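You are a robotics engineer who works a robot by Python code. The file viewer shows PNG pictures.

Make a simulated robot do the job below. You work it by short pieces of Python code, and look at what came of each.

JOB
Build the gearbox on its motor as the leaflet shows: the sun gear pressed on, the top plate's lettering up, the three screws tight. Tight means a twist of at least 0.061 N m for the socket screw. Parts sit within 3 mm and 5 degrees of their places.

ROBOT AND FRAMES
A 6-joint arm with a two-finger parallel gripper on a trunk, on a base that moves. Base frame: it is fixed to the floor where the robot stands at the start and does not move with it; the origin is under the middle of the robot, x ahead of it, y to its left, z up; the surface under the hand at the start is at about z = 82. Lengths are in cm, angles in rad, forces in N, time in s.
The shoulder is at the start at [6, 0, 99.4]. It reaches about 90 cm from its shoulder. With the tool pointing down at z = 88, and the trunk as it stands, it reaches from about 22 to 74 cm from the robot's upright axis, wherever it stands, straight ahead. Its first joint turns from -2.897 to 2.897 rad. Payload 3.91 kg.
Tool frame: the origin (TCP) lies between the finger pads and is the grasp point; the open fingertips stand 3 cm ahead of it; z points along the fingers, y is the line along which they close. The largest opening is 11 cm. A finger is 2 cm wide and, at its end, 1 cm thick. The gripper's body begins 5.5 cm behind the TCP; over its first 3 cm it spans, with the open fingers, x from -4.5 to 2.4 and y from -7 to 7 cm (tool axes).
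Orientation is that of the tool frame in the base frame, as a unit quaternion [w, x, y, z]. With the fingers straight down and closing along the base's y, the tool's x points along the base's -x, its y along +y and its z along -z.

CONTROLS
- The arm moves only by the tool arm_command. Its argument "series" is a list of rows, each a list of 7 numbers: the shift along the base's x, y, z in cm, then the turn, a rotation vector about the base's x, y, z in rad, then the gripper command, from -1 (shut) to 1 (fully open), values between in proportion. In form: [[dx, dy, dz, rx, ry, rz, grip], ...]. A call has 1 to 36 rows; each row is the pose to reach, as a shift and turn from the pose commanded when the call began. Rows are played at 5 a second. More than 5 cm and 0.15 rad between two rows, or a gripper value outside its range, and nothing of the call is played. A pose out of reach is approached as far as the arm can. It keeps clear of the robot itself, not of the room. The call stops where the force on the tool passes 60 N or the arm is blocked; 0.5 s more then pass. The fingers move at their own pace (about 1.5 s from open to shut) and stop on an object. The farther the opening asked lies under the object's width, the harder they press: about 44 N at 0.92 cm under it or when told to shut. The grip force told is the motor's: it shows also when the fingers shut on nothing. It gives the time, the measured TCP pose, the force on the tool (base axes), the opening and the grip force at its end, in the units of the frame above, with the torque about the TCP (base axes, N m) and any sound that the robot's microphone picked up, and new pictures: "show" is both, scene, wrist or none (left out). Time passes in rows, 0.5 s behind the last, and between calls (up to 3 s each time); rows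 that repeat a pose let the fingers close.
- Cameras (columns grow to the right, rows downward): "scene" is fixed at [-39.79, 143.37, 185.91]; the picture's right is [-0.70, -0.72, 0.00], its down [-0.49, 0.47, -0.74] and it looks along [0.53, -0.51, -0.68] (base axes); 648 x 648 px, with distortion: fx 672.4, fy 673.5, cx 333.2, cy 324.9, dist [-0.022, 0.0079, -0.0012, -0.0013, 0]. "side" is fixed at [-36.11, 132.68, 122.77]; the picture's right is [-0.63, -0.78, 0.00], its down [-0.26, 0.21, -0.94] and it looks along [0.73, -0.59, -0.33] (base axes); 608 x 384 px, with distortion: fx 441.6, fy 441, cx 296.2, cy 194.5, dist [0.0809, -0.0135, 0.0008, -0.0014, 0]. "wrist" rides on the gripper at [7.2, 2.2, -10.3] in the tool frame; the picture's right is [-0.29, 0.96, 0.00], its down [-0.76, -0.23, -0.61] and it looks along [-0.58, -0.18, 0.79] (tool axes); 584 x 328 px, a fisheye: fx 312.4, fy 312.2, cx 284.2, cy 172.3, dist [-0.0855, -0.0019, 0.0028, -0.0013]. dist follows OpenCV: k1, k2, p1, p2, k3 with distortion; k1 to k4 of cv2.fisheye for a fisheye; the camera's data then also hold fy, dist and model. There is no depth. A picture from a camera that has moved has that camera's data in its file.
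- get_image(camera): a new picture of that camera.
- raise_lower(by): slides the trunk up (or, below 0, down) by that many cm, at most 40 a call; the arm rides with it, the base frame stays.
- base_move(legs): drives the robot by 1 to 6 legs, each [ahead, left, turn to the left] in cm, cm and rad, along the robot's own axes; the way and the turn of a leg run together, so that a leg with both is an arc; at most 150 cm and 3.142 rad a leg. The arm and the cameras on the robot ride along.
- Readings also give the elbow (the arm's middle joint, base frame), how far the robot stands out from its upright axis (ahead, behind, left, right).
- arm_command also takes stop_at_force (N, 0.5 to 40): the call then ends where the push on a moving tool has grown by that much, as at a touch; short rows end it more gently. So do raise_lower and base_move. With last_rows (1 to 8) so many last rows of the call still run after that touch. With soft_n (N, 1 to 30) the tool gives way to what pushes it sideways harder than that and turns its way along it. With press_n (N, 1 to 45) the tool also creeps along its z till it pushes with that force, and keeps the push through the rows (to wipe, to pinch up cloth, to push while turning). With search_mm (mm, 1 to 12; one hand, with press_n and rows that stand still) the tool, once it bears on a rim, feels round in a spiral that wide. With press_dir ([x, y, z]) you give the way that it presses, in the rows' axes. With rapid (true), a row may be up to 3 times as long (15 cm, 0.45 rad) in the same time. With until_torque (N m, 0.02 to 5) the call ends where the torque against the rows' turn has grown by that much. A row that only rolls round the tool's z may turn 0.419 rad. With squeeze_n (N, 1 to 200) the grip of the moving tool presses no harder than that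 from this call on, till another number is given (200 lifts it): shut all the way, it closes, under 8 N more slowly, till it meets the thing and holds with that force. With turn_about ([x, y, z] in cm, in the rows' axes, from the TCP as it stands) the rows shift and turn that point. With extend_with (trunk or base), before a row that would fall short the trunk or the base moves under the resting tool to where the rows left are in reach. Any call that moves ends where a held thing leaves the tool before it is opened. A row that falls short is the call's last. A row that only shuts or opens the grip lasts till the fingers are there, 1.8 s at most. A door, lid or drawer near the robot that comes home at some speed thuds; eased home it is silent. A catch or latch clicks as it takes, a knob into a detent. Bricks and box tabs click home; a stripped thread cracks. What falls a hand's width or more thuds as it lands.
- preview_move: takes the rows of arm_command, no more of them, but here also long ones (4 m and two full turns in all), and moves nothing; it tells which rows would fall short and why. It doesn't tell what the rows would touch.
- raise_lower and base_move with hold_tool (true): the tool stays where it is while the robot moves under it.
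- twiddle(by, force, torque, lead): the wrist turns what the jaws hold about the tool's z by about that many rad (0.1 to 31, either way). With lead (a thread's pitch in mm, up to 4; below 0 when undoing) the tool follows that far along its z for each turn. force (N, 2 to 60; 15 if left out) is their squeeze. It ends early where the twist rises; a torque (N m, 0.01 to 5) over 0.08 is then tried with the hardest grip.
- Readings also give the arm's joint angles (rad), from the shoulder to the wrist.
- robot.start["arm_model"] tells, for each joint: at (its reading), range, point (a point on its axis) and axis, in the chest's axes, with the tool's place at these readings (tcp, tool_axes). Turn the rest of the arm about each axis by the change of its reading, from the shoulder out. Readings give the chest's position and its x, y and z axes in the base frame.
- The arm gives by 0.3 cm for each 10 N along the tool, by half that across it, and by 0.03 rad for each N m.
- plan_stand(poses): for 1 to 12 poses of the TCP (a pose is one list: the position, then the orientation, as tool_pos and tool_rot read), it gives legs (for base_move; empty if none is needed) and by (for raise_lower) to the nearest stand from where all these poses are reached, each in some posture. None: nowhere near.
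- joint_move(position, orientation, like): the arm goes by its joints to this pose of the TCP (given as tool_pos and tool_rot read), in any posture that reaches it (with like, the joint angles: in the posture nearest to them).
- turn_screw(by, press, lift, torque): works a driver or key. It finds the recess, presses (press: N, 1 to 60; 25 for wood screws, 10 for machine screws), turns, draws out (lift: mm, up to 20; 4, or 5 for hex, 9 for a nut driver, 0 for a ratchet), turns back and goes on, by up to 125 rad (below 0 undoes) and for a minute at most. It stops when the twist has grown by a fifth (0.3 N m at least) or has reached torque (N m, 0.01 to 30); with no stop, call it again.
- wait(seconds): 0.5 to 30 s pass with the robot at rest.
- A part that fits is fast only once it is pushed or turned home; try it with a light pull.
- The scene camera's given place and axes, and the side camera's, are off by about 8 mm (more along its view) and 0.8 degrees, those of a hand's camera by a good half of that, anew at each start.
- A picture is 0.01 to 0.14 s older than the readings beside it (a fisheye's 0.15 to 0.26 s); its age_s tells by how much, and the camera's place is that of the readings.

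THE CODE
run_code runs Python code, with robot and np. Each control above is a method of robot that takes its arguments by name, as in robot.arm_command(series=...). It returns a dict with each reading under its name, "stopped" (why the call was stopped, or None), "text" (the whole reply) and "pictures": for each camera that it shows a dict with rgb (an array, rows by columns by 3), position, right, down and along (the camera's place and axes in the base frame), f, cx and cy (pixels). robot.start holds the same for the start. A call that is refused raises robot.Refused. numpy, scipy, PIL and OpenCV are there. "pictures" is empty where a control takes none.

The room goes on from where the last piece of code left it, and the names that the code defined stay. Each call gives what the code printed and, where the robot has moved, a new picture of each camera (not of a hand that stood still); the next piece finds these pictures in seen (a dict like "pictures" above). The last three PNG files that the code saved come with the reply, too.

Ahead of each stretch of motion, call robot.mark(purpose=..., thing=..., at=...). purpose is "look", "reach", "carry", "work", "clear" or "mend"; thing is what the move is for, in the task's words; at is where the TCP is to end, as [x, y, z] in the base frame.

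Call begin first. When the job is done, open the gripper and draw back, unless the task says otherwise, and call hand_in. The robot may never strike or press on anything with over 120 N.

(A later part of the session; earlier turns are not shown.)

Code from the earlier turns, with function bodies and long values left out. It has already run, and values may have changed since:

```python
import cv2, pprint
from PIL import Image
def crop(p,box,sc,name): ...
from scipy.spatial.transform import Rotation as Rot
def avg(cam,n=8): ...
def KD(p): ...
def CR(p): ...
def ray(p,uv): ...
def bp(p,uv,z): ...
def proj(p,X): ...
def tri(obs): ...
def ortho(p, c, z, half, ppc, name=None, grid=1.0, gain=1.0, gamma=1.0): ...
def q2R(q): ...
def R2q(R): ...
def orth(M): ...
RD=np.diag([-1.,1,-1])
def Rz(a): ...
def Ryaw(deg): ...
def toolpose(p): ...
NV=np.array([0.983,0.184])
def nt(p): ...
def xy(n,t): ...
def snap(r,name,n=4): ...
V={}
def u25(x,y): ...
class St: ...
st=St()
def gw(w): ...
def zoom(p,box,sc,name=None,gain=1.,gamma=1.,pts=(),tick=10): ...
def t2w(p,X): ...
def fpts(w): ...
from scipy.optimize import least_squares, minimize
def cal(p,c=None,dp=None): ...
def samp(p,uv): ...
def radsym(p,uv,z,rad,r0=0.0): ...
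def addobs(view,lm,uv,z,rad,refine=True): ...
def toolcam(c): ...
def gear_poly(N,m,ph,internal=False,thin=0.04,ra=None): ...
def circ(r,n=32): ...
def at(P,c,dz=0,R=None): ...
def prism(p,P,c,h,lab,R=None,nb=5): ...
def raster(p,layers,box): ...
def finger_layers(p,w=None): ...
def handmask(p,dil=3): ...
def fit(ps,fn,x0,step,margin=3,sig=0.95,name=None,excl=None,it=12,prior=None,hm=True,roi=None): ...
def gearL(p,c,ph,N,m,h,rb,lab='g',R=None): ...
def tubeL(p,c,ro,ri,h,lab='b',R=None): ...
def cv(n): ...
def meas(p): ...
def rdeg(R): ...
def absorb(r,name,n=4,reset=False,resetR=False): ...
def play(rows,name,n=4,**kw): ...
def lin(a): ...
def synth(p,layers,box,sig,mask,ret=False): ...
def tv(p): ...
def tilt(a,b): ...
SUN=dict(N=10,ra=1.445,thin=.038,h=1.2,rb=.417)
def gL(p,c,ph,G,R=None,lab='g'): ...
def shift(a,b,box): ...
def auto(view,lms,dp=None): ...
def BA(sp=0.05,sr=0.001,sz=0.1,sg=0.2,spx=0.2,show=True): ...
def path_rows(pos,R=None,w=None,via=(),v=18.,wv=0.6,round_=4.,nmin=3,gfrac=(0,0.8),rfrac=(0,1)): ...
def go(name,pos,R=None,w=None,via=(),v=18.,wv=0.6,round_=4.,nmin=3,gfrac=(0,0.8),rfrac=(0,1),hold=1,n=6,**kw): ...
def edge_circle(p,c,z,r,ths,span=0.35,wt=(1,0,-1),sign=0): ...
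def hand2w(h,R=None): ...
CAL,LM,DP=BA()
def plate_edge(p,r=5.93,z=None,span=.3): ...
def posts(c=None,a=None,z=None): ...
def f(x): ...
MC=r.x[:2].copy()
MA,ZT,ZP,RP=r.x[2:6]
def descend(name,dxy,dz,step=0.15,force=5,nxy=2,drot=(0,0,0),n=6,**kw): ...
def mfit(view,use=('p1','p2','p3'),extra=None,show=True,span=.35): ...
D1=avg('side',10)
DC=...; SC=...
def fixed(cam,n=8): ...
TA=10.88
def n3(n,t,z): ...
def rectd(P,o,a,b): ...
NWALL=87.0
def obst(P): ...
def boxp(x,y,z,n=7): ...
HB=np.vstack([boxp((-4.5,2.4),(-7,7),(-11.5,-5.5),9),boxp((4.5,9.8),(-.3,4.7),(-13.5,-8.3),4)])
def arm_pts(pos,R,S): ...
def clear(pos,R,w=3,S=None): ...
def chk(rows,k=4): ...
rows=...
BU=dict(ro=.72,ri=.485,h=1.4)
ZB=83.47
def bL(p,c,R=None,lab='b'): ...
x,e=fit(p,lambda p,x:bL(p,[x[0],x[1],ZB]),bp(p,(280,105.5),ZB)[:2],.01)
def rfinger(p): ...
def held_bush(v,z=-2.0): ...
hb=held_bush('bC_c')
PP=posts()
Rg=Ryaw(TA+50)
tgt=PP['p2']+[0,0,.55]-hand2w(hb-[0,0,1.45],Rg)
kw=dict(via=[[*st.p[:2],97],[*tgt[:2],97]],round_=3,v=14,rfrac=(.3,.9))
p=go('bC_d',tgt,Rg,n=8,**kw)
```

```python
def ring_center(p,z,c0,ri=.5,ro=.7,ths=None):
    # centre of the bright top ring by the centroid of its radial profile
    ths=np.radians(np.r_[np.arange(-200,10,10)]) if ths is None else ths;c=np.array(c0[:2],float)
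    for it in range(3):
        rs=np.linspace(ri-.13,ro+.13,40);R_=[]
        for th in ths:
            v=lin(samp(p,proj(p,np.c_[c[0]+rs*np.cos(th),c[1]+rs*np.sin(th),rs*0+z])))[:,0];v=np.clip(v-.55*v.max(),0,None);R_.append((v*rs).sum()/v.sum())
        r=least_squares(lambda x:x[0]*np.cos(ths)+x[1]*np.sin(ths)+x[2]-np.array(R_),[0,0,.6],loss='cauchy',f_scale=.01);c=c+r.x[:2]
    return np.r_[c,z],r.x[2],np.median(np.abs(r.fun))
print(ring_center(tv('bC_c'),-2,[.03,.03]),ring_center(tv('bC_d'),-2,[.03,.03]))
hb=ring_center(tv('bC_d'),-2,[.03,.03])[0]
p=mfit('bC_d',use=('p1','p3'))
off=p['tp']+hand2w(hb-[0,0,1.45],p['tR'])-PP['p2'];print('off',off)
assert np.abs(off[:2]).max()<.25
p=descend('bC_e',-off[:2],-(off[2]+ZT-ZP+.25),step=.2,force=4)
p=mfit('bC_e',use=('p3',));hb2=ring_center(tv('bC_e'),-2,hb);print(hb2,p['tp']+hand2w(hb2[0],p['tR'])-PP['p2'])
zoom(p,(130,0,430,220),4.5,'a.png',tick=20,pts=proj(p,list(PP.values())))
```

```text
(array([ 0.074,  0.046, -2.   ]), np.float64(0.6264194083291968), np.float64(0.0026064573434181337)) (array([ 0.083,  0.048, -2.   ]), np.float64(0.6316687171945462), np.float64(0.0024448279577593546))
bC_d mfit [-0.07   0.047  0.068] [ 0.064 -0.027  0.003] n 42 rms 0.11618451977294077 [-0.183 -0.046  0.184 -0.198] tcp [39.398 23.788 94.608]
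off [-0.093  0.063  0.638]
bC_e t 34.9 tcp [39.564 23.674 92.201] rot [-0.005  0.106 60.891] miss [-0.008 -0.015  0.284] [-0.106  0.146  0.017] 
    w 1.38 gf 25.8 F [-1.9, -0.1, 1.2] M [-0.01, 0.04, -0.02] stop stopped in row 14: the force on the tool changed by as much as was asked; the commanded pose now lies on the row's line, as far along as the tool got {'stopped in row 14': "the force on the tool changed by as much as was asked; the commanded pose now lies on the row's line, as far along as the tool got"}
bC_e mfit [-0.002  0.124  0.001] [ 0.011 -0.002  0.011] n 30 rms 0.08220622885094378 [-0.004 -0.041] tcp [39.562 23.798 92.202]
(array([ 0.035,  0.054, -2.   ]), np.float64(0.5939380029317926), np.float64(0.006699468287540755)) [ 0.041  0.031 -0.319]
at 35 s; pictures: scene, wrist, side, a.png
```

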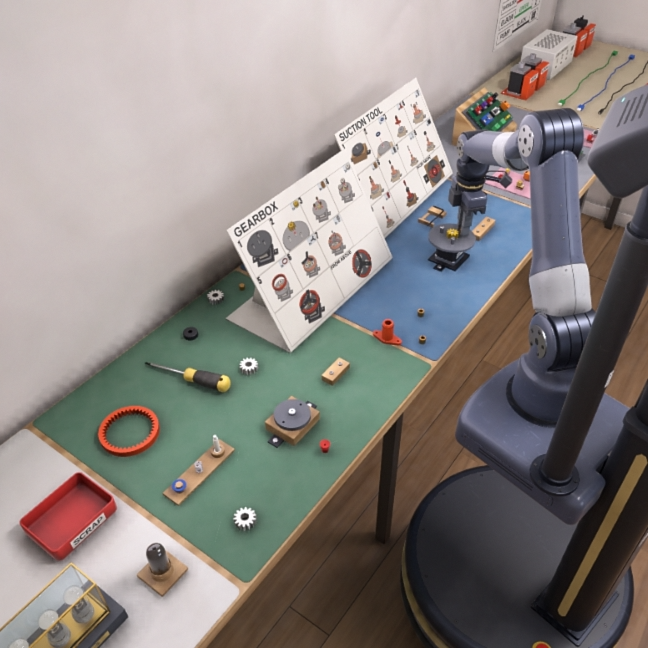

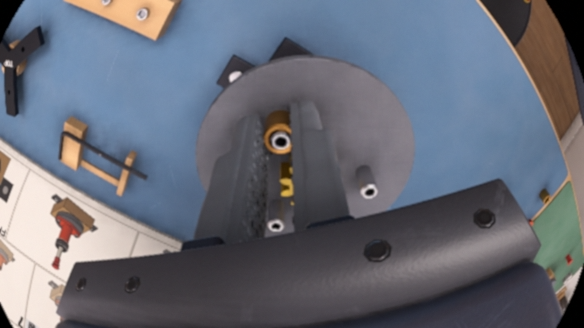

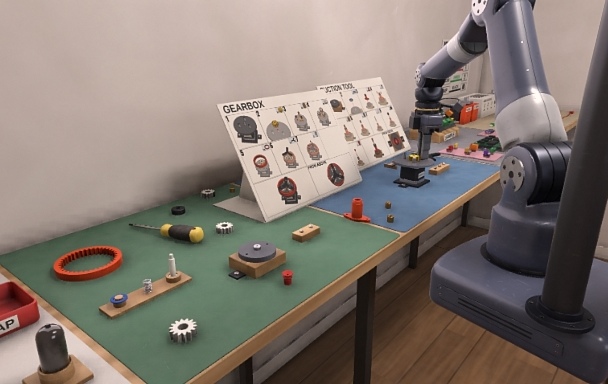

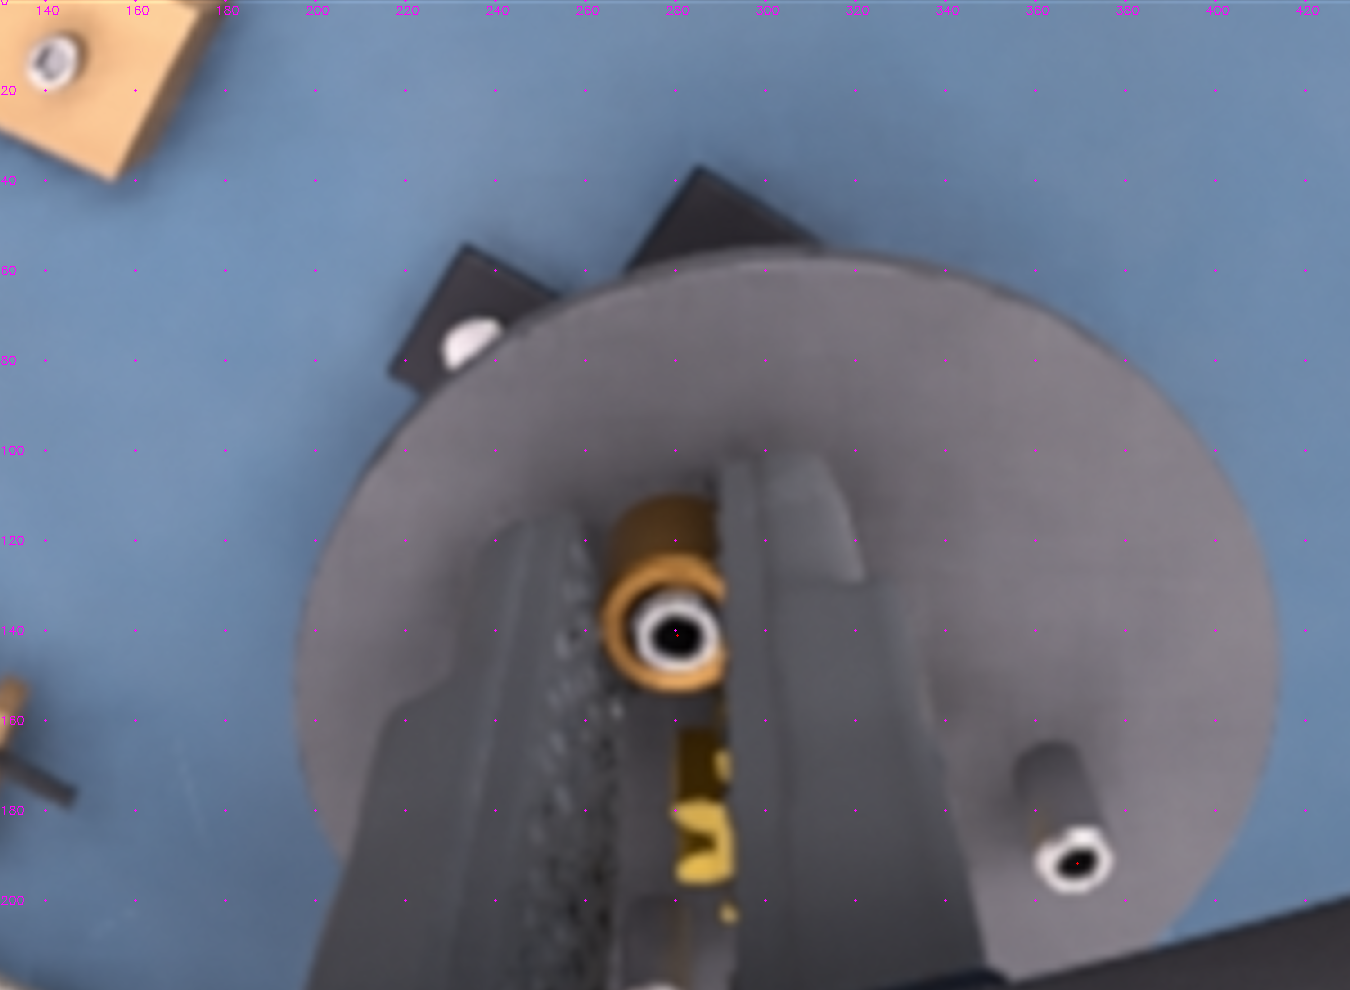

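```python
def release(thing,w,name='rel'):
    robot.mark(purpose='clear',thing=thing,at=[float(st.p[0]),float(st.p[1]),float(st.p[2]+4)])
    return play([[0,0,0,0,0,0,gw(w)]]*2,name)
def fl(x): return [round(float(a),2) for a in x]
def pick_bush(nm,yaw):
    b=LM[nm];Rg=Ryaw(yaw);robot.mark(purpose='reach',thing='bush',at=fl([b[0],b[1],85.5]))
    kw=dict(w=3.0,via=[[*st.p[:2],98],[*(b[:2]*.85+st.p[:2]*.15),96]],round_=4,v=18,rfrac=(.1,.85),gfrac=(.1,.6))
    assert chk(path_rows([*b[:2],88.3],Rg,**kw))>1
    go(nm+'_a',[*b[:2],88.3],Rg,n=6,**kw);p=cv(nm+'_a')
    x,e=fit(p,lambda p,x:bL(p,[x[0],x[1],ZB]),b[:2],.015,it=20);print(x,e,b)
    tgt=np.r_[x+(st.p-p['tp'])[:2],85.5];assert np.linalg.norm(tgt[:2]-st.p[:2])<.5 and e<12
    go(nm+'_b',tgt,w=2.4,v=6,hold=0,n=1)
    p=play([[0,0,0,0,0,0,-1]]*2,nm+'_c',n=8,squeeze_n=25);assert 1.2<p['r']['width']<1.55
    h=ring_center(tv(p),-2,[.05,.04]);print(h);return h[0]
def over_post(name,thing,post,h,yaw,up=.55,zv=97.5):
    Rg=Ryaw(yaw);tgt=PP[post]+[0,0,up]-hand2w(h,Rg)
    kw=dict(via=[[*(st.p[:2]*.95+tgt[:2]*.05),zv-1.5],[*tgt[:2],zv]],round_=5,v=18,rfrac=(.15,.85))
    assert chk(path_rows(tgt,Rg,**kw))>1
    robot.mark(purpose='carry',thing=thing,at=fl([*tgt[:2],92.25]))
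    return go(name,tgt,Rg,n=8,**kw)
release('bush',2.1,'bC_f')
hb=pick_bush('bushA',TA)
p=over_post('bA_d','bush','p1',hb-[0.04,0,1.45],TA)
zoom(p,(130,0,430,220),4.5,'a.png',tick=20,pts=proj(cal(p),list(PP.values())))
```

```text
bC_f t 35.7 tcp [39.601 23.672 92.183] rot [ 0.076 -0.086 60.887] miss [ 0.057 -0.003 -0.026] [ 0.319 -0.197 -0.002] 
    w 2.1 gf 0.1 F [-1.1, -0.1, 0.1] M [0.02, -0.04, -0.03] stop None {'mean force': [-0.65, 0.36, 0.45]}
[('hand-motor', 8.3), ('neck-motor', 11.6), ('hand-table', 11.7), ('neck-table', 15.0)]
bushA_a t 39.3 tcp [31.039 48.512 88.33 ] rot [-0.08  -0.013 10.929] miss [-0.    -0.069  0.056] [-0.187 -0.05   0.117] 
    w 2.99 gf 0.1 F [0.7, 0.7, -0.9] M [-0.01, 0.02, 0.04] stop None {}
[31.012 48.486] 8.961390264458776 [31.039 48.549 83.415]
bushA_b t 40.7 tcp [31.029 48.507 85.527] rot [-0.112  0.039 10.95 ] miss [0.035 0.016 0.057] [-0.201  0.088  0.122] 
    w 2.4 gf 0.0 F [0.5, 0.5, 0.0] M [0.0, -0.06, 0.0] stop None {}
bushA_c t 41.9 tcp [31.103 48.477 85.508] rot [-0.074 -0.06  10.961] miss [ 0.186 -0.062 -0.015] [-0.009 -0.176  0.1  ] 
    w 1.38 gf 24.7 F [0.8, 0.7, 0.5] M [0.0, 0.01, -0.02] stop None {'mean force': [-0.15, -0.09, -0.03]}
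(array([-0.073,  0.04 , -2.   ]), np.float64(0.6127823463209408), np.float64(0.005894405131564473))
[('hand-motor', 9.4), ('hand-table', 10.1), ('hand-G', 12.0), ('neck-motor', 12.7)]
bA_d t 45.2 tcp [43.521 27.219 94.534] rot [-0.011 -0.034 10.942] miss [-0.034  0.033  0.031] [-0.018 -0.083  0.149] 
    w 1.38 gf 25.1 F [-0.6, 0.1, -0.3] M [-0.01, 0.02, 0.01] stop None {}
at 45 s; pictures: scene, wrist, side, a.png
```

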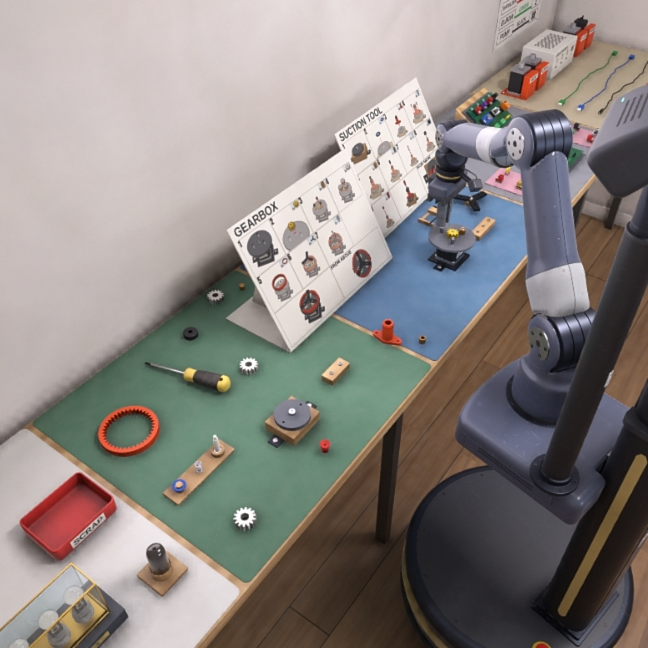

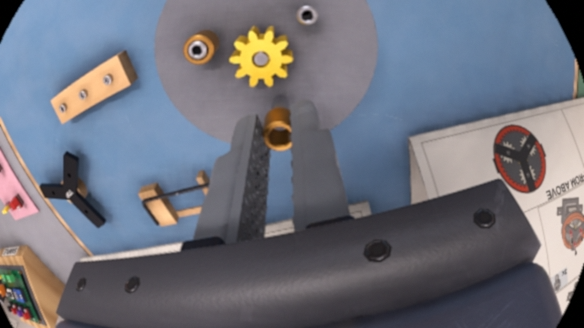

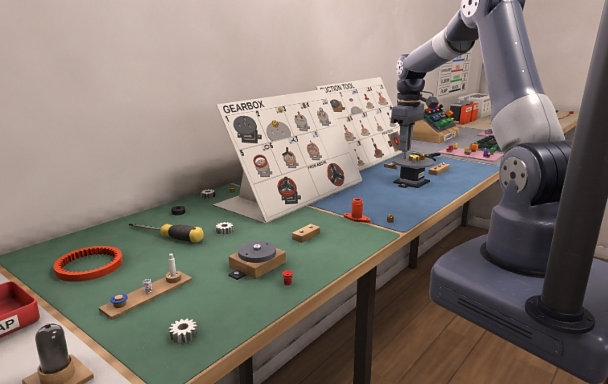

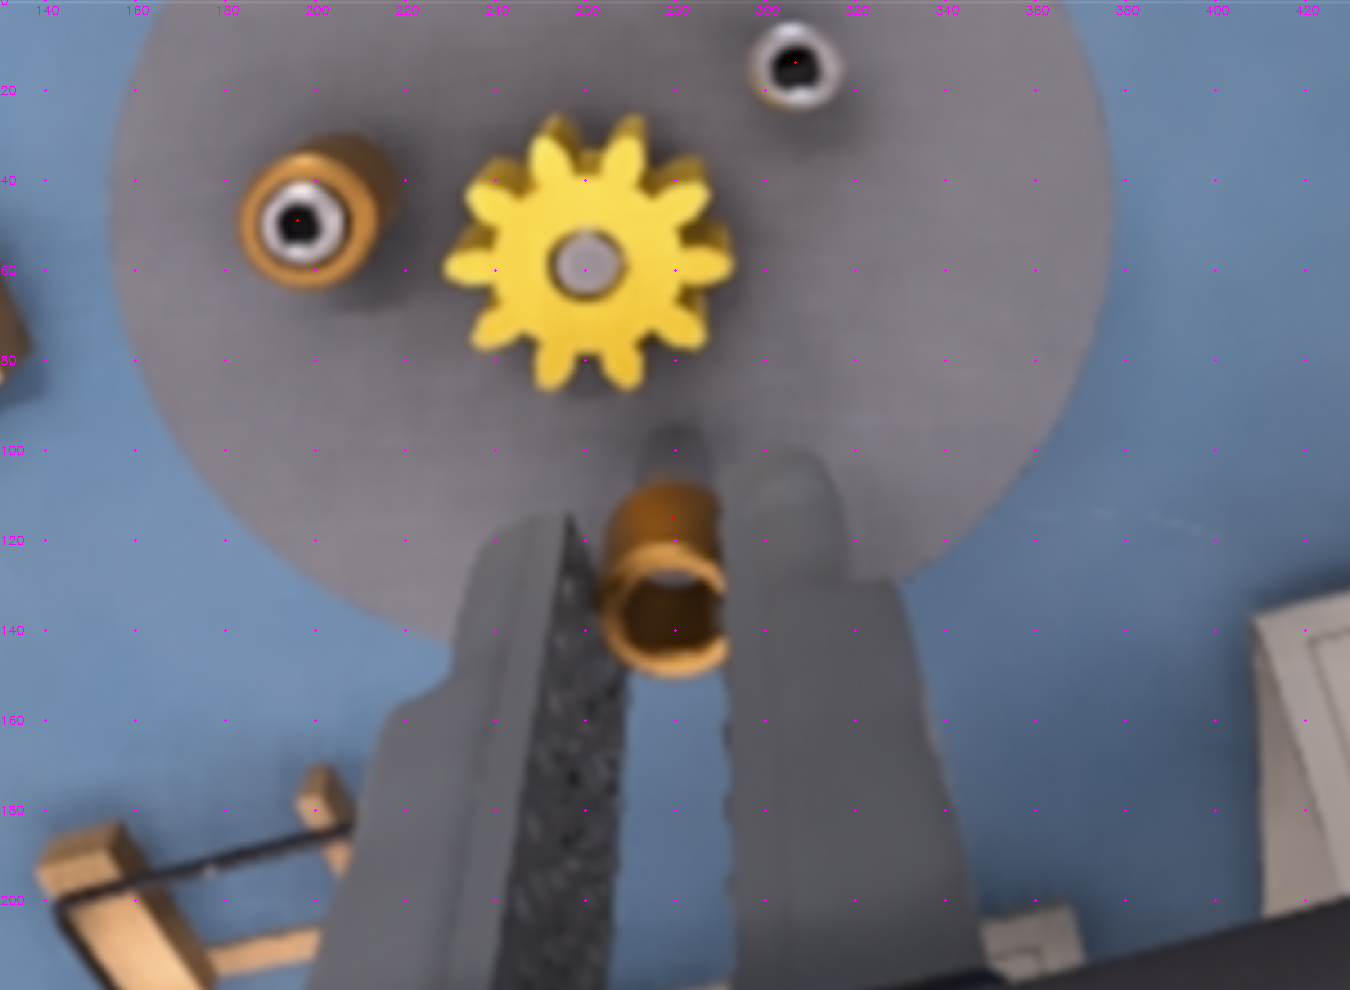

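```python
auto('bushA_a',['bushA','bushB','rh1']);auto('bushA_c',['bushB','rh1'])
_,LM2,DP2=BA(sp=.07,show=False);print(DP2['bushA_a'],DP2['bushA_c'],LM2['bushA'],LM2['bushB'])
q=cal(V['bushA_c'],dp=DP2['bushA_c']);print('in hand',RD@q['tR'].T@(LM2['bushA']-q['tp']))
ims=[zoom(V[k],(255,100,305,160),8,tick=10) for k in('bC_c','bushA_c','bA_d')];Image.fromarray(np.hstack(ims)).save('a.png')
for k in('bC_c','bushA_c'):
    print(fit(tv(k),lambda p,x:tubeL(p,[x[0],x[1],-2],x[2],x[3],x[4]),[0,0.03,.7,.5,1.5],.01,hm=False,excl=rfinger,margin=2,it=30))
for k,z in(('bC_a',-5.07),('bushA_a',-4.8)):
    print(fit(tv(k),lambda p,x:tubeL(p,[x[0],x[1],z],x[2],x[3],x[4]),[0,0.03,.7,.5,1.5],.01,it=30))
p=mfit('bA_d',use=('p2','p3'))
for z in(-1.95,-2.05,-2.15):
    h=bp(tv('bA_d'),(279.4,135.3),z);print(h,p['tp']+hand2w(h-[0,0,1.45],p['tR'])-PP['p1'])
print(fit(p,lambda p,x:gL(p,x[:3],x[3],SUN)+[('sh',at(circ(.33),x[:3]))],[*MC,90.15,.195],[.01,.01,.02,.01],it=20))
crop(V['bushA_c'],(0,0,584,328),2,'b.png')
```

```text
cost 28.45990527465731 t [-0.664  0.046  0.76 ] +- [0.039 0.032 0.11 ] r [ 0.029  0.205 -0.117] +- [0.106 0.132 0.072] finger [-0.037  0.229 -0.007] [0.098 0.035 0.01 ] rms 0.059707494572130024 0.26798054353832496
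[]
[-0.008  0.026  0.019 -0.    -0.     0.001] [ 0.01   0.031 -0.031 -0.     0.    -0.   ] [31.044 48.505 83.415] [24.813 55.11  83.479]
in hand [-0.07   0.013 -2.062]
(array([-0.015,  0.035,  0.627,  0.46 ,  1.551]), np.float64(10.78523810789508))
(array([-0.099,  0.04 ,  0.566,  0.515,  0.376]), np.float64(12.21498837400825))
(array([-0.103,  0.02 ,  0.683,  0.512,  0.539]), np.float64(5.574707740990921))
(array([-0.058, -0.005,  0.691,  0.506,  1.027]), np.float64(8.695131104216184))
bA_d mfit [-0.038 -0.008 -0.037] [-0.015  0.029  0.01 ] n 56 rms 0.09222952366944737 [-0.073  0.083  0.332 -0.03 ] tcp [43.483 27.211 94.497]
[-0.153  0.069 -1.95 ] [-0.096  0.026  0.576]
[-0.097  0.051 -2.05 ] [-0.038  0.018  0.476]
[-0.041  0.032 -2.15 ] [0.021 0.01  0.376]
(array([40.507, 26.639, 90.146,  0.197]), np.float64(5.663007820165159))
at 45 s; pictures: a.png, b.png
```

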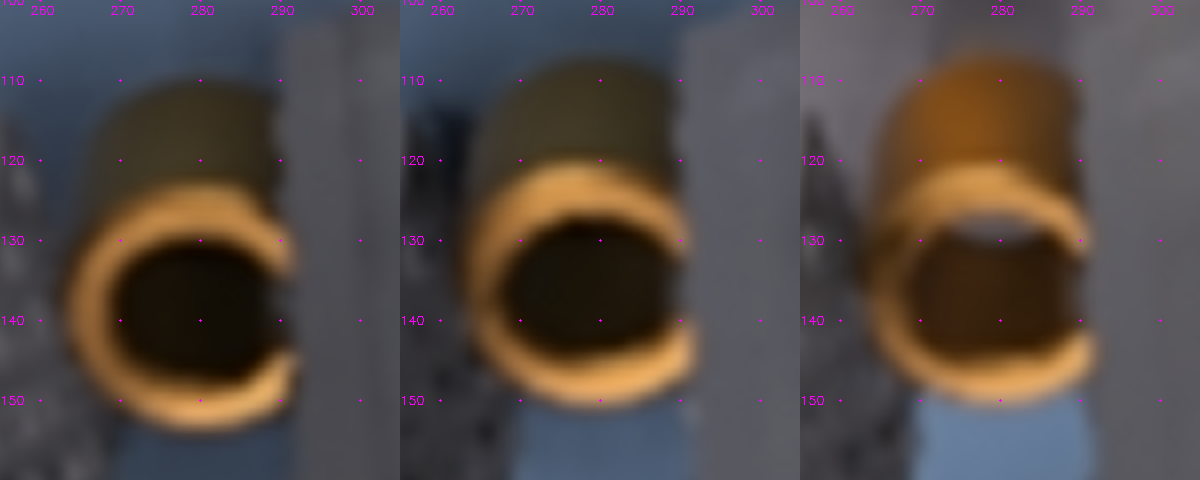

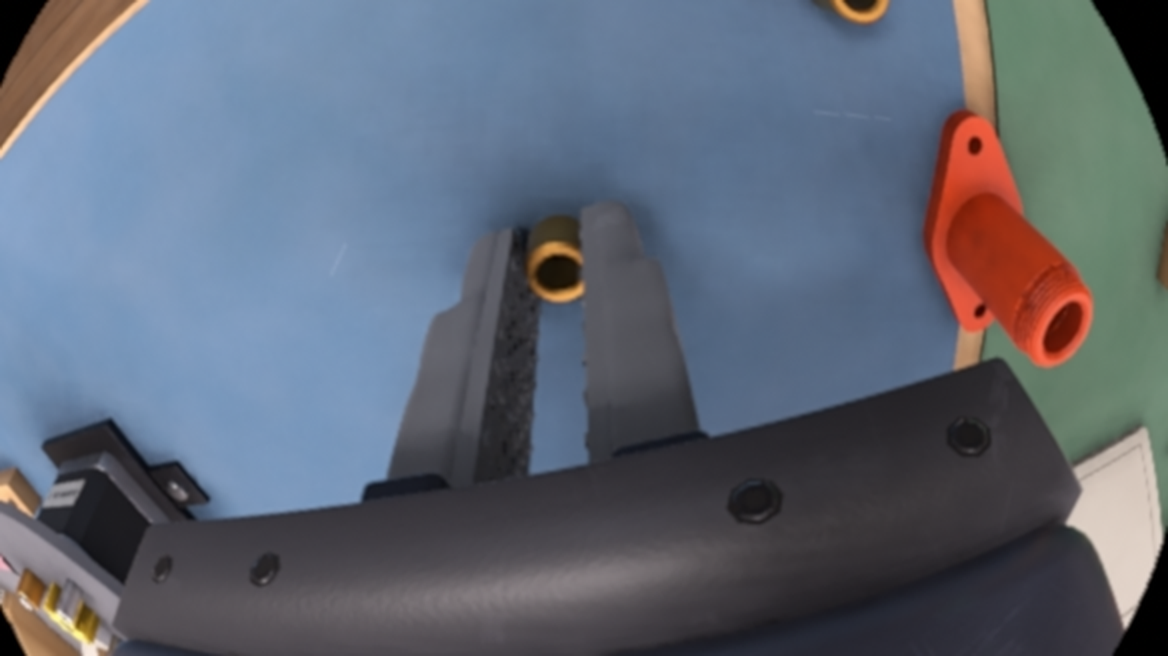

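```python
def zc(v,X,h=22,sc=10,**kw):
    p=cv(v) if isinstance(v,str) else v;u=np.round(proj(p,X)).astype(int);return zoom(p,(u[0]-h,u[1]-h-4,u[0]+h,u[1]+h-4),sc,tick=0,**kw)
r1=np.hstack([zc('bC_a',LM['bushC'],gamma=.7),zc('bushA_a',LM['bushA'],gamma=.7),zc('bushA_a',LM['bushB'],gamma=.7)])
r2=np.hstack([zc('bC_b',LM['bushC'],gamma=.7),zc('bushA_b',LM['bushA'],gamma=.7),zc('sun_d',LM['bushB'],gamma=.7)])
Image.fromarray(np.vstack([r1,r2])).save('a.png')
r1=np.hstack([zc('sun_d',LM['bushA'],gamma=.7),zc('sun_b',LM['bushA'],gamma=.7),zc('sun_b',LM['bushB'],gamma=.7)]);Image.fromarray(r1).save('b.png')
def leaf(p,ppc=30):
    o=n3(71.0,69.5,108.5);a=n3(70.8,27.5,108.6)-o;b=n3(56.05,69.6,82.5)-o
    U,W=np.meshgrid(np.linspace(0,1,42*ppc),np.linspace(0,1,30*ppc));uv=proj(p,o+U.reshape(-1,1)*a+W.reshape(-1,1)*b).astype(np.float32).reshape(*U.shape,2)
    return np.clip(cv2.remap(p['rgbf'],uv[...,0],uv[...,1],cv2.INTER_LANCZOS4),0,255).astype(np.uint8)
Image.fromarray(leaf(SC)).save('c.png')
```

```text
at 45 s; pictures: a.png, b.png, c.png
```

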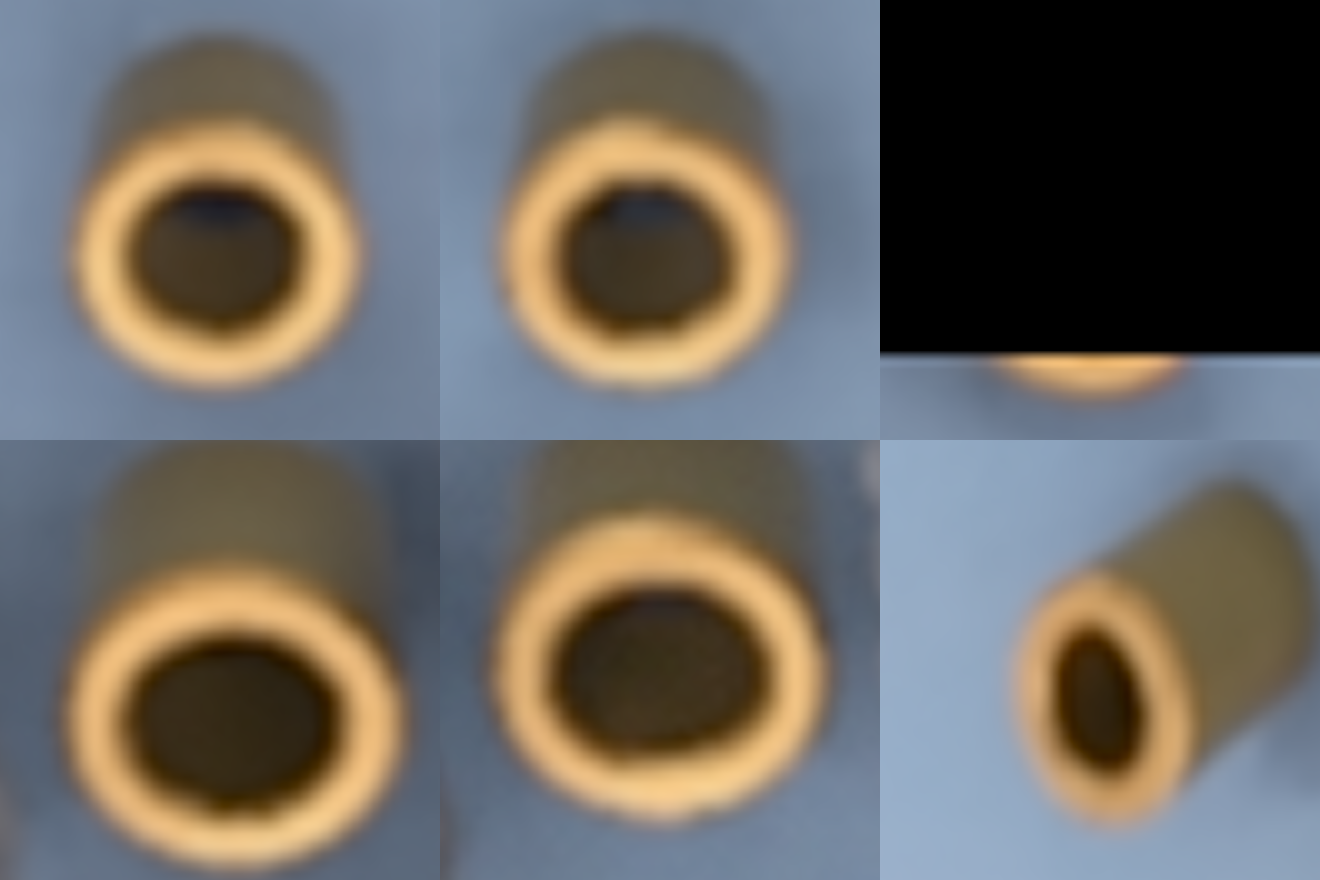

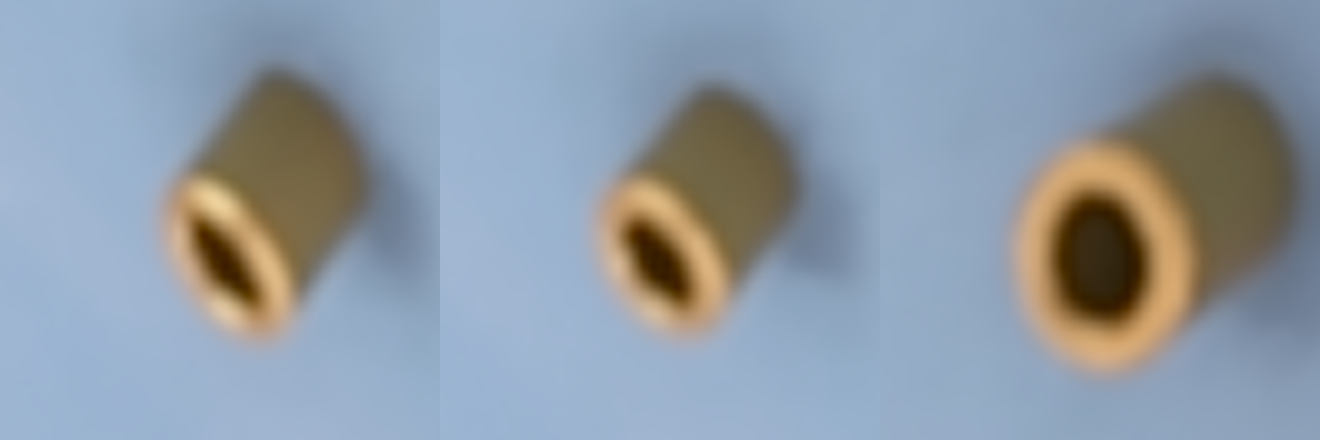

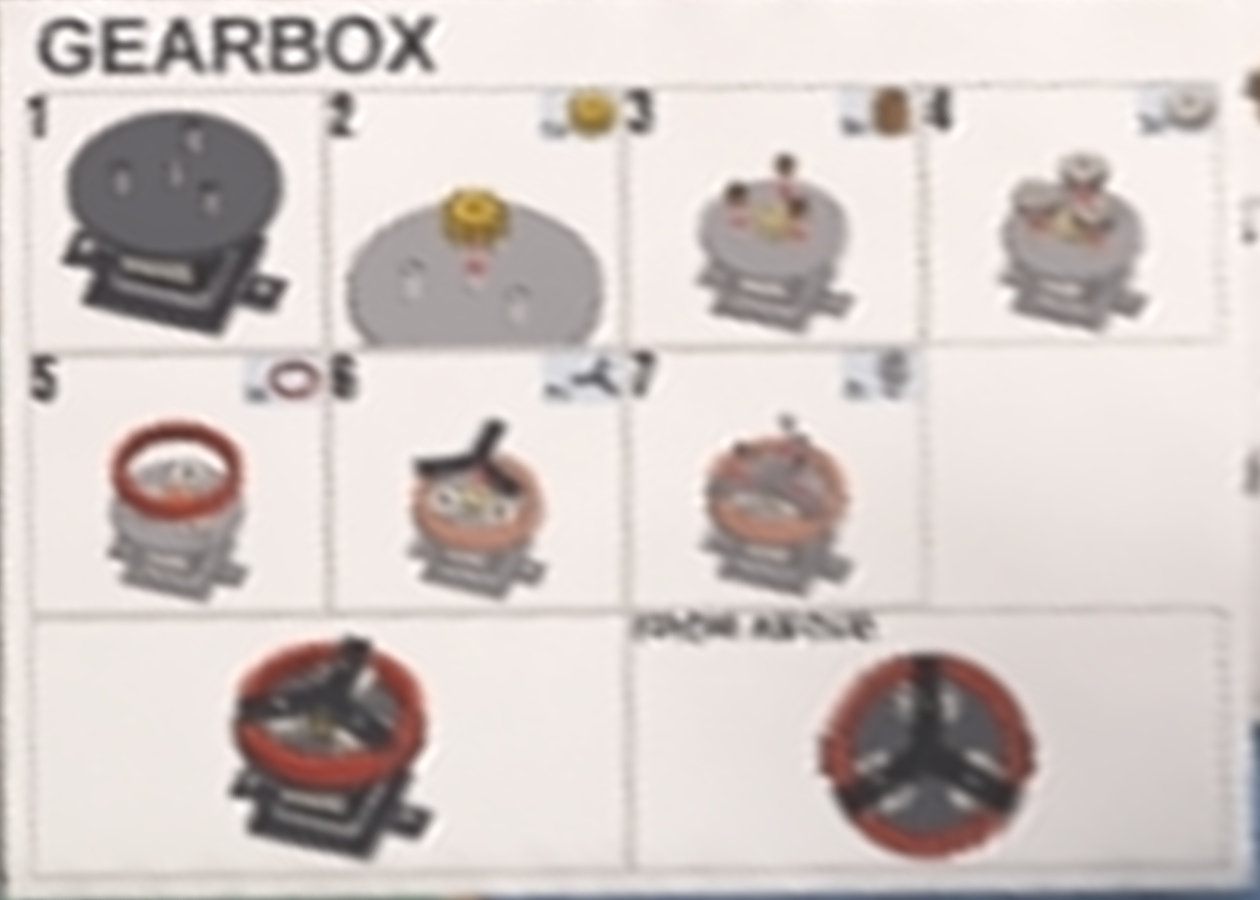

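```python
p=descend('bA_e',[.03,-.017],-(0.47+ZT-ZP+.25),step=.2,force=4)
p=mfit('bA_e',use=('p2','p3'));zoom(p,(130,0,430,220),4,'b.png',tick=20,pts=proj(p,list(PP.values())))
if p['tp'][2]<92.5:
    release('bush',2.1,'bA_f')
    hb=pick_bush('bushB',TA-35)
    p=over_post('bB_d','bush','p3',hb-[0.04,0,1.45],TA-50)
    zoom(p,(130,0,430,220),4.5,'a.png',tick=20,pts=proj(cal(p),list(PP.values())))
```

```text
bA_e t 48.6 tcp [43.46  27.095 92.288] rot [-0.059 -0.034 10.963] miss [-0.099 -0.098  0.206] [-0.125 -0.061  0.139] 
    w 1.38 gf 25.0 F [0.4, -1.7, -0.7] M [-0.07, 0.0, -0.03] stop stopped in row 13: the force on the tool changed by as much as was asked; the commanded pose now lies on the row's line, as far along as the tool got {'stopped in row 13': "the force on the tool changed by as much as was asked; the commanded pose now lies on the row's line, as far along as the tool got"}
bA_e mfit [0.004 0.118 0.033] [ 0.015  0.041 -0.027] n 56 rms 0.10338901988270796 [-0.254  0.018  0.572  0.049] tcp [43.464 27.213 92.321]
bA_f t 49.3 tcp [43.459 27.116 92.268] rot [-0.067 -0.025 10.979] miss [-0.001  0.032 -0.03 ] [-0.096 -0.016  0.122] 
    w 2.07 gf 0.0 F [-0.4, -0.2, 0.4] M [0.02, 0.0, -0.01] stop None {'mean force': [0.61, -0.58, -0.03]}
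[('hand-motor', 8.3), ('hand-G', 11.6), ('neck-motor', 11.6), ('hand-table', 11.7)]
bushB_a t 53.2 tcp [24.822 55.168 88.311] rot [ -0.008  -0.042 -24.015] miss [0.009 0.073 0.021] [-0.041 -0.094  0.251] 
    w 2.99 gf 0.2 F [-0.9, -0.7, 0.1] M [-0.04, -0.02, 0.0] stop None {}
[24.804 55.041] 7.1573712747727 [24.816 55.13  83.48 ]
bushB_b t 54.8 tcp [24.823 55.035 85.479] rot [ -0.091  -0.008 -24.199] miss [ 0.044  0.016 -0.044] [-0.199  0.063 -0.291] 
    w 2.4 gf 0.0 F [-0.6, -0.4, 0.4] M [0.02, 0.02, 0.03] stop None {}
bushB_c t 56.0 tcp [24.841 55.038 85.513] rot [  0.066  -0.133 -24.227] miss [0.063 0.016 0.055] [ 0.183 -0.33  -0.241] 
    w 1.39 gf 24.2 F [-0.6, 0.2, 0.7] M [0.03, 0.03, -0.01] stop None {'mean force': [-0.2, -0.09, 0.63]}
(array([-0.091,  0.046, -2.   ]), np.float64(0.6119371398177399), np.float64(0.006280269670804084))
[('hand-motor', 9.4), ('hand-table', 10.1), ('neck-motor', 12.7), ('neck-table', 13.4)]
bB_d t 59.5 tcp [38.616 28.864 94.52 ] rot [  0.087   0.082 -39.034] miss [ 0.087  0.138 -0.002] [0.257 0.112 0.206] 
    w 1.35 gf 24.0 F [0.2, 0.5, -0.5] M [-0.01, 0.02, -0.03] stop None {}
at 60 s; pictures: scene, wrist, side, b.png, a.png
```

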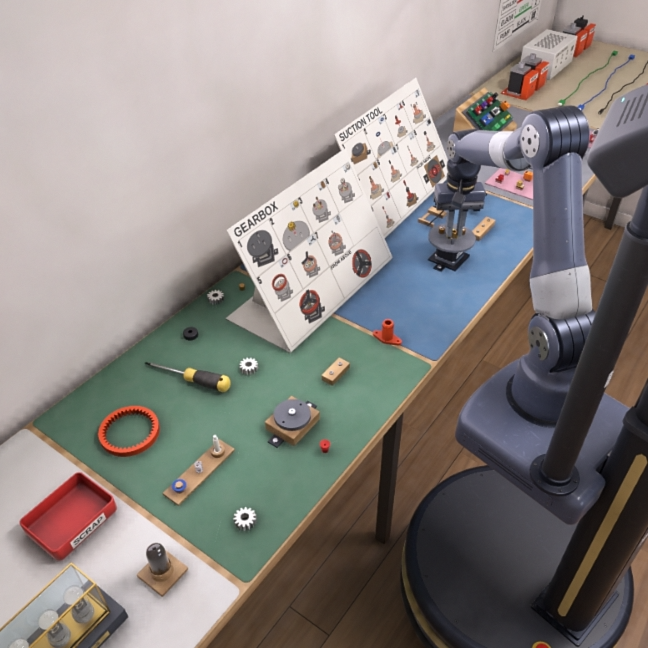

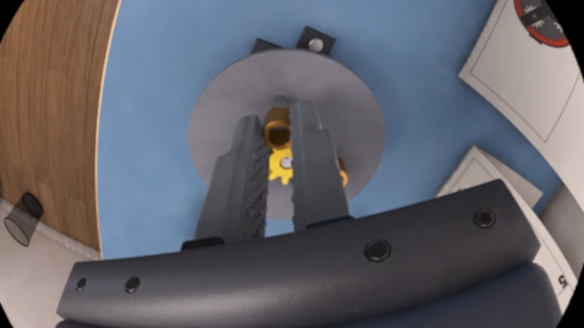

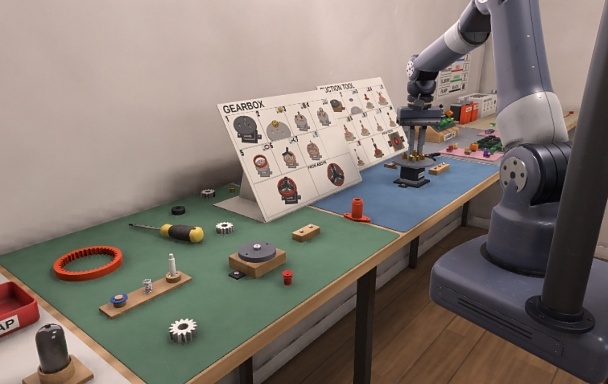

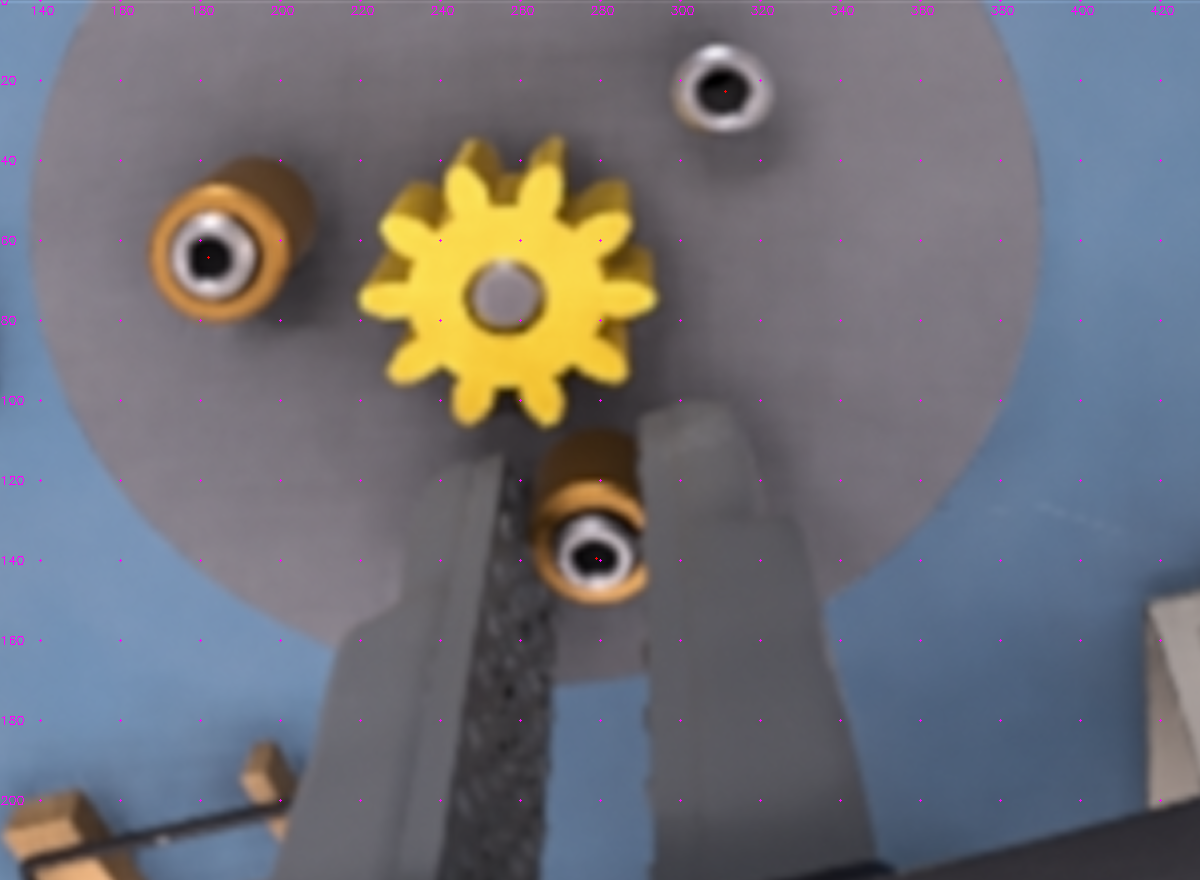

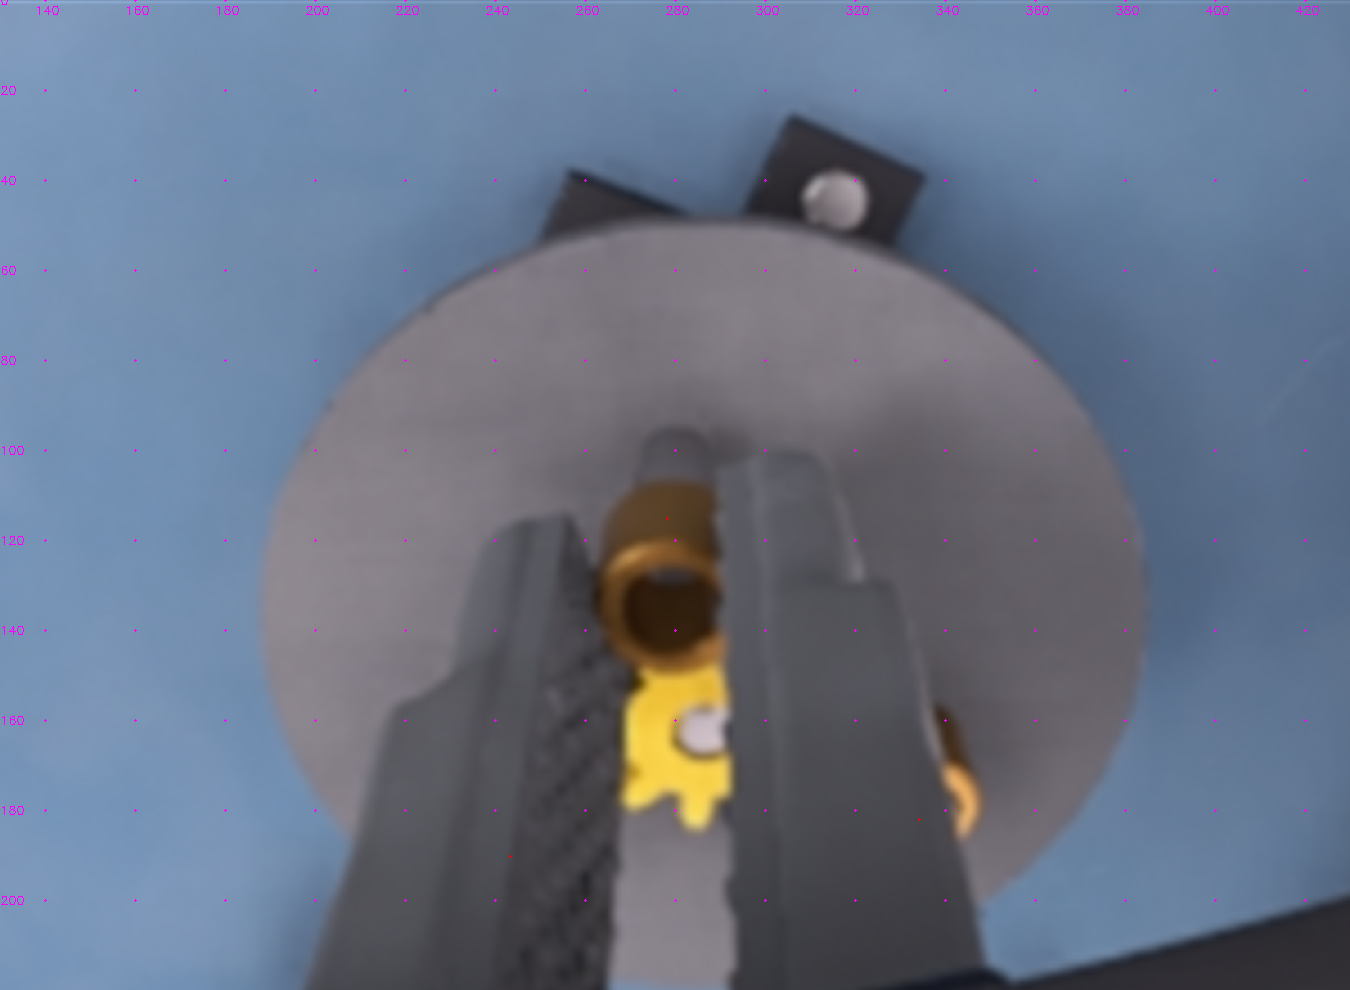

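```python
p=mfit('bB_d',use=())
s_=shift(V['bushA_c'],V['bushB_c'],(260,118,287,155));print(s_)
h=bp(tv('bB_d'),np.array([279.4,135.3])+s_,-2.03);off=p['tp']+hand2w(h-[0,0,1.45],p['tR'])-PP['p3'];print(h,off)
print(proj(p,[*MC,90.22]),proj(p,at(circ(.45,72),[*PP['p3'][:2],ZP])).min(0),proj(p,[*PP['p3'][:2],ZP]))
assert np.abs(off[:2]).max()<.2
p=descend('bB_e',-off[:2],-(off[2]+ZT-ZP+.25),step=.2,force=4)
p=mfit('bB_e',use=());zoom(p,(130,0,430,220),4,'b.png',tick=20,pts=proj(p,list(PP.values())))
```

```text
bB_d mfit [-0.06  -0.035 -0.07 ] [ 0.025  0.03  -0.002] n 42 rms 0.0976821487984541 [] tcp [38.556 28.829 94.45 ]
[ 0.088 -0.215]
[-0.117  0.061 -2.03 ] [-0.008  0.033  0.449]
[286.671 162.577] [271.707  93.878] [280.167 101.542]
bB_e t 62.8 tcp [38.703 28.814 92.307] rot [  0.078   0.07  -39.04 ] miss [0.101 0.018 0.21 ] [0.125 0.048 0.11 ] 
    w 1.35 gf 24.4 F [-0.5, -0.5, 1.8] M [0.0, 0.02, 0.03] stop stopped in row 13: the force on the tool changed by as much as was asked; the commanded pose now lies on the row's line, as far along as the tool got {'stopped in row 13': "the force on the tool changed by as much as was asked; the commanded pose now lies on the row's line, as far along as the tool got"}
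bB_e mfit [-0.098  0.006 -0.025] [-0.016  0.03  -0.001] n 37 rms 0.0865118818732266 [] tcp [38.605 28.821 92.282]
at 63 s; pictures: scene, wrist, side, b.png
```

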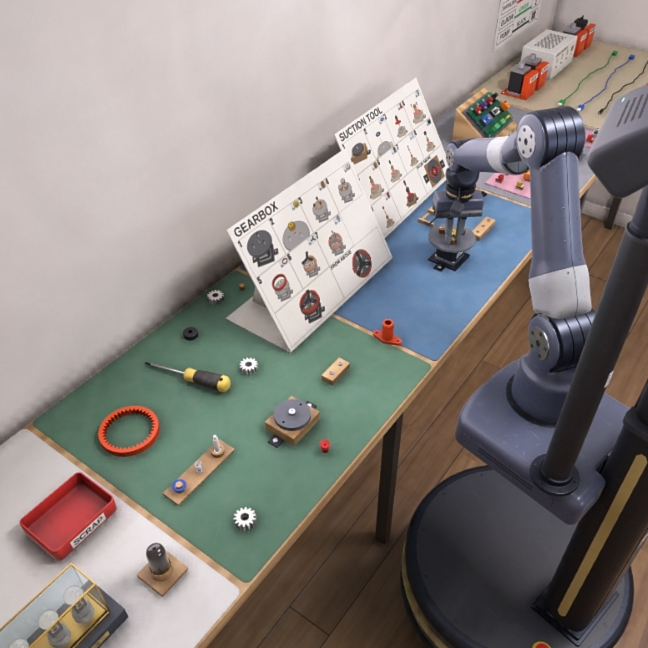

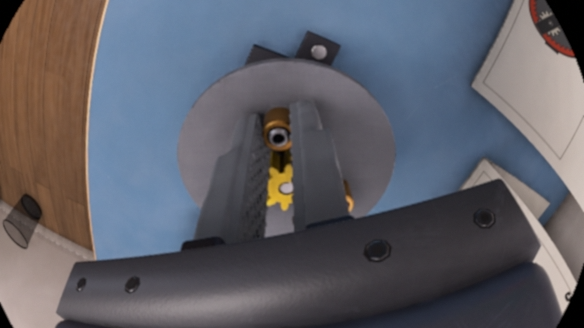

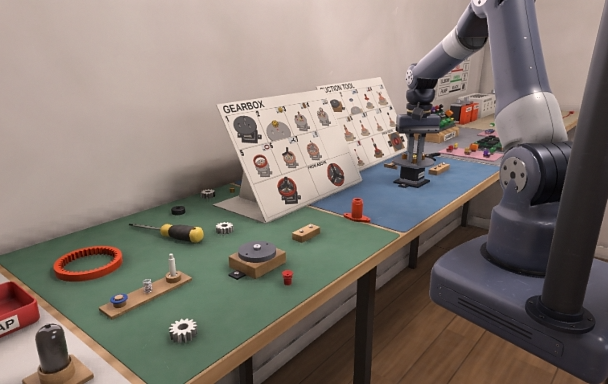

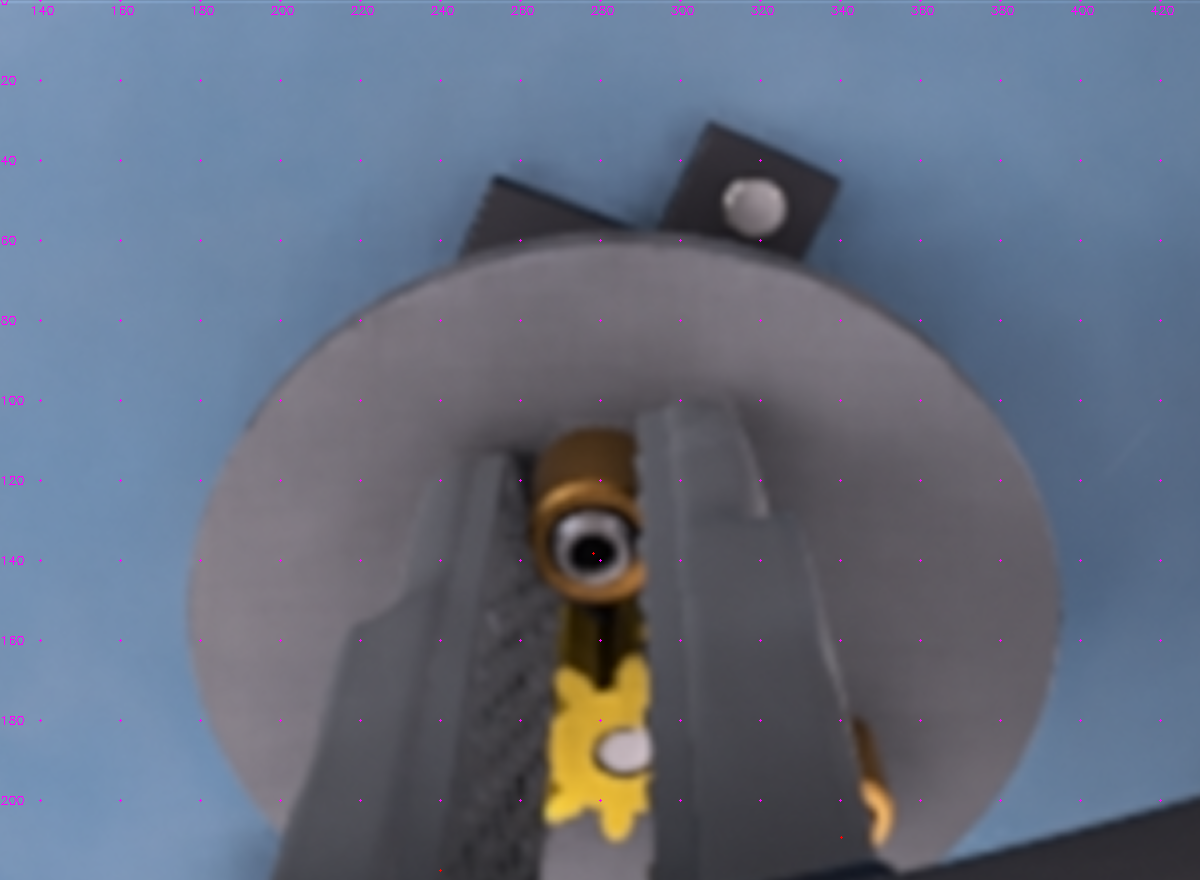

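```python
D2=fixed('side');S2=fixed('scene')
zoom(S2,(470,0,570,70),10,'a.png');
q=dict(DC);q['rgbf']=D1['rgbf'];zoom(q,(420,30,500,110),10,'b.png')
zoom(S2,(140,200,320,380),6,'c.png',tick=20,gamma=.7)
```

```text
at 63 s; pictures: a.png, b.png, c.png
```

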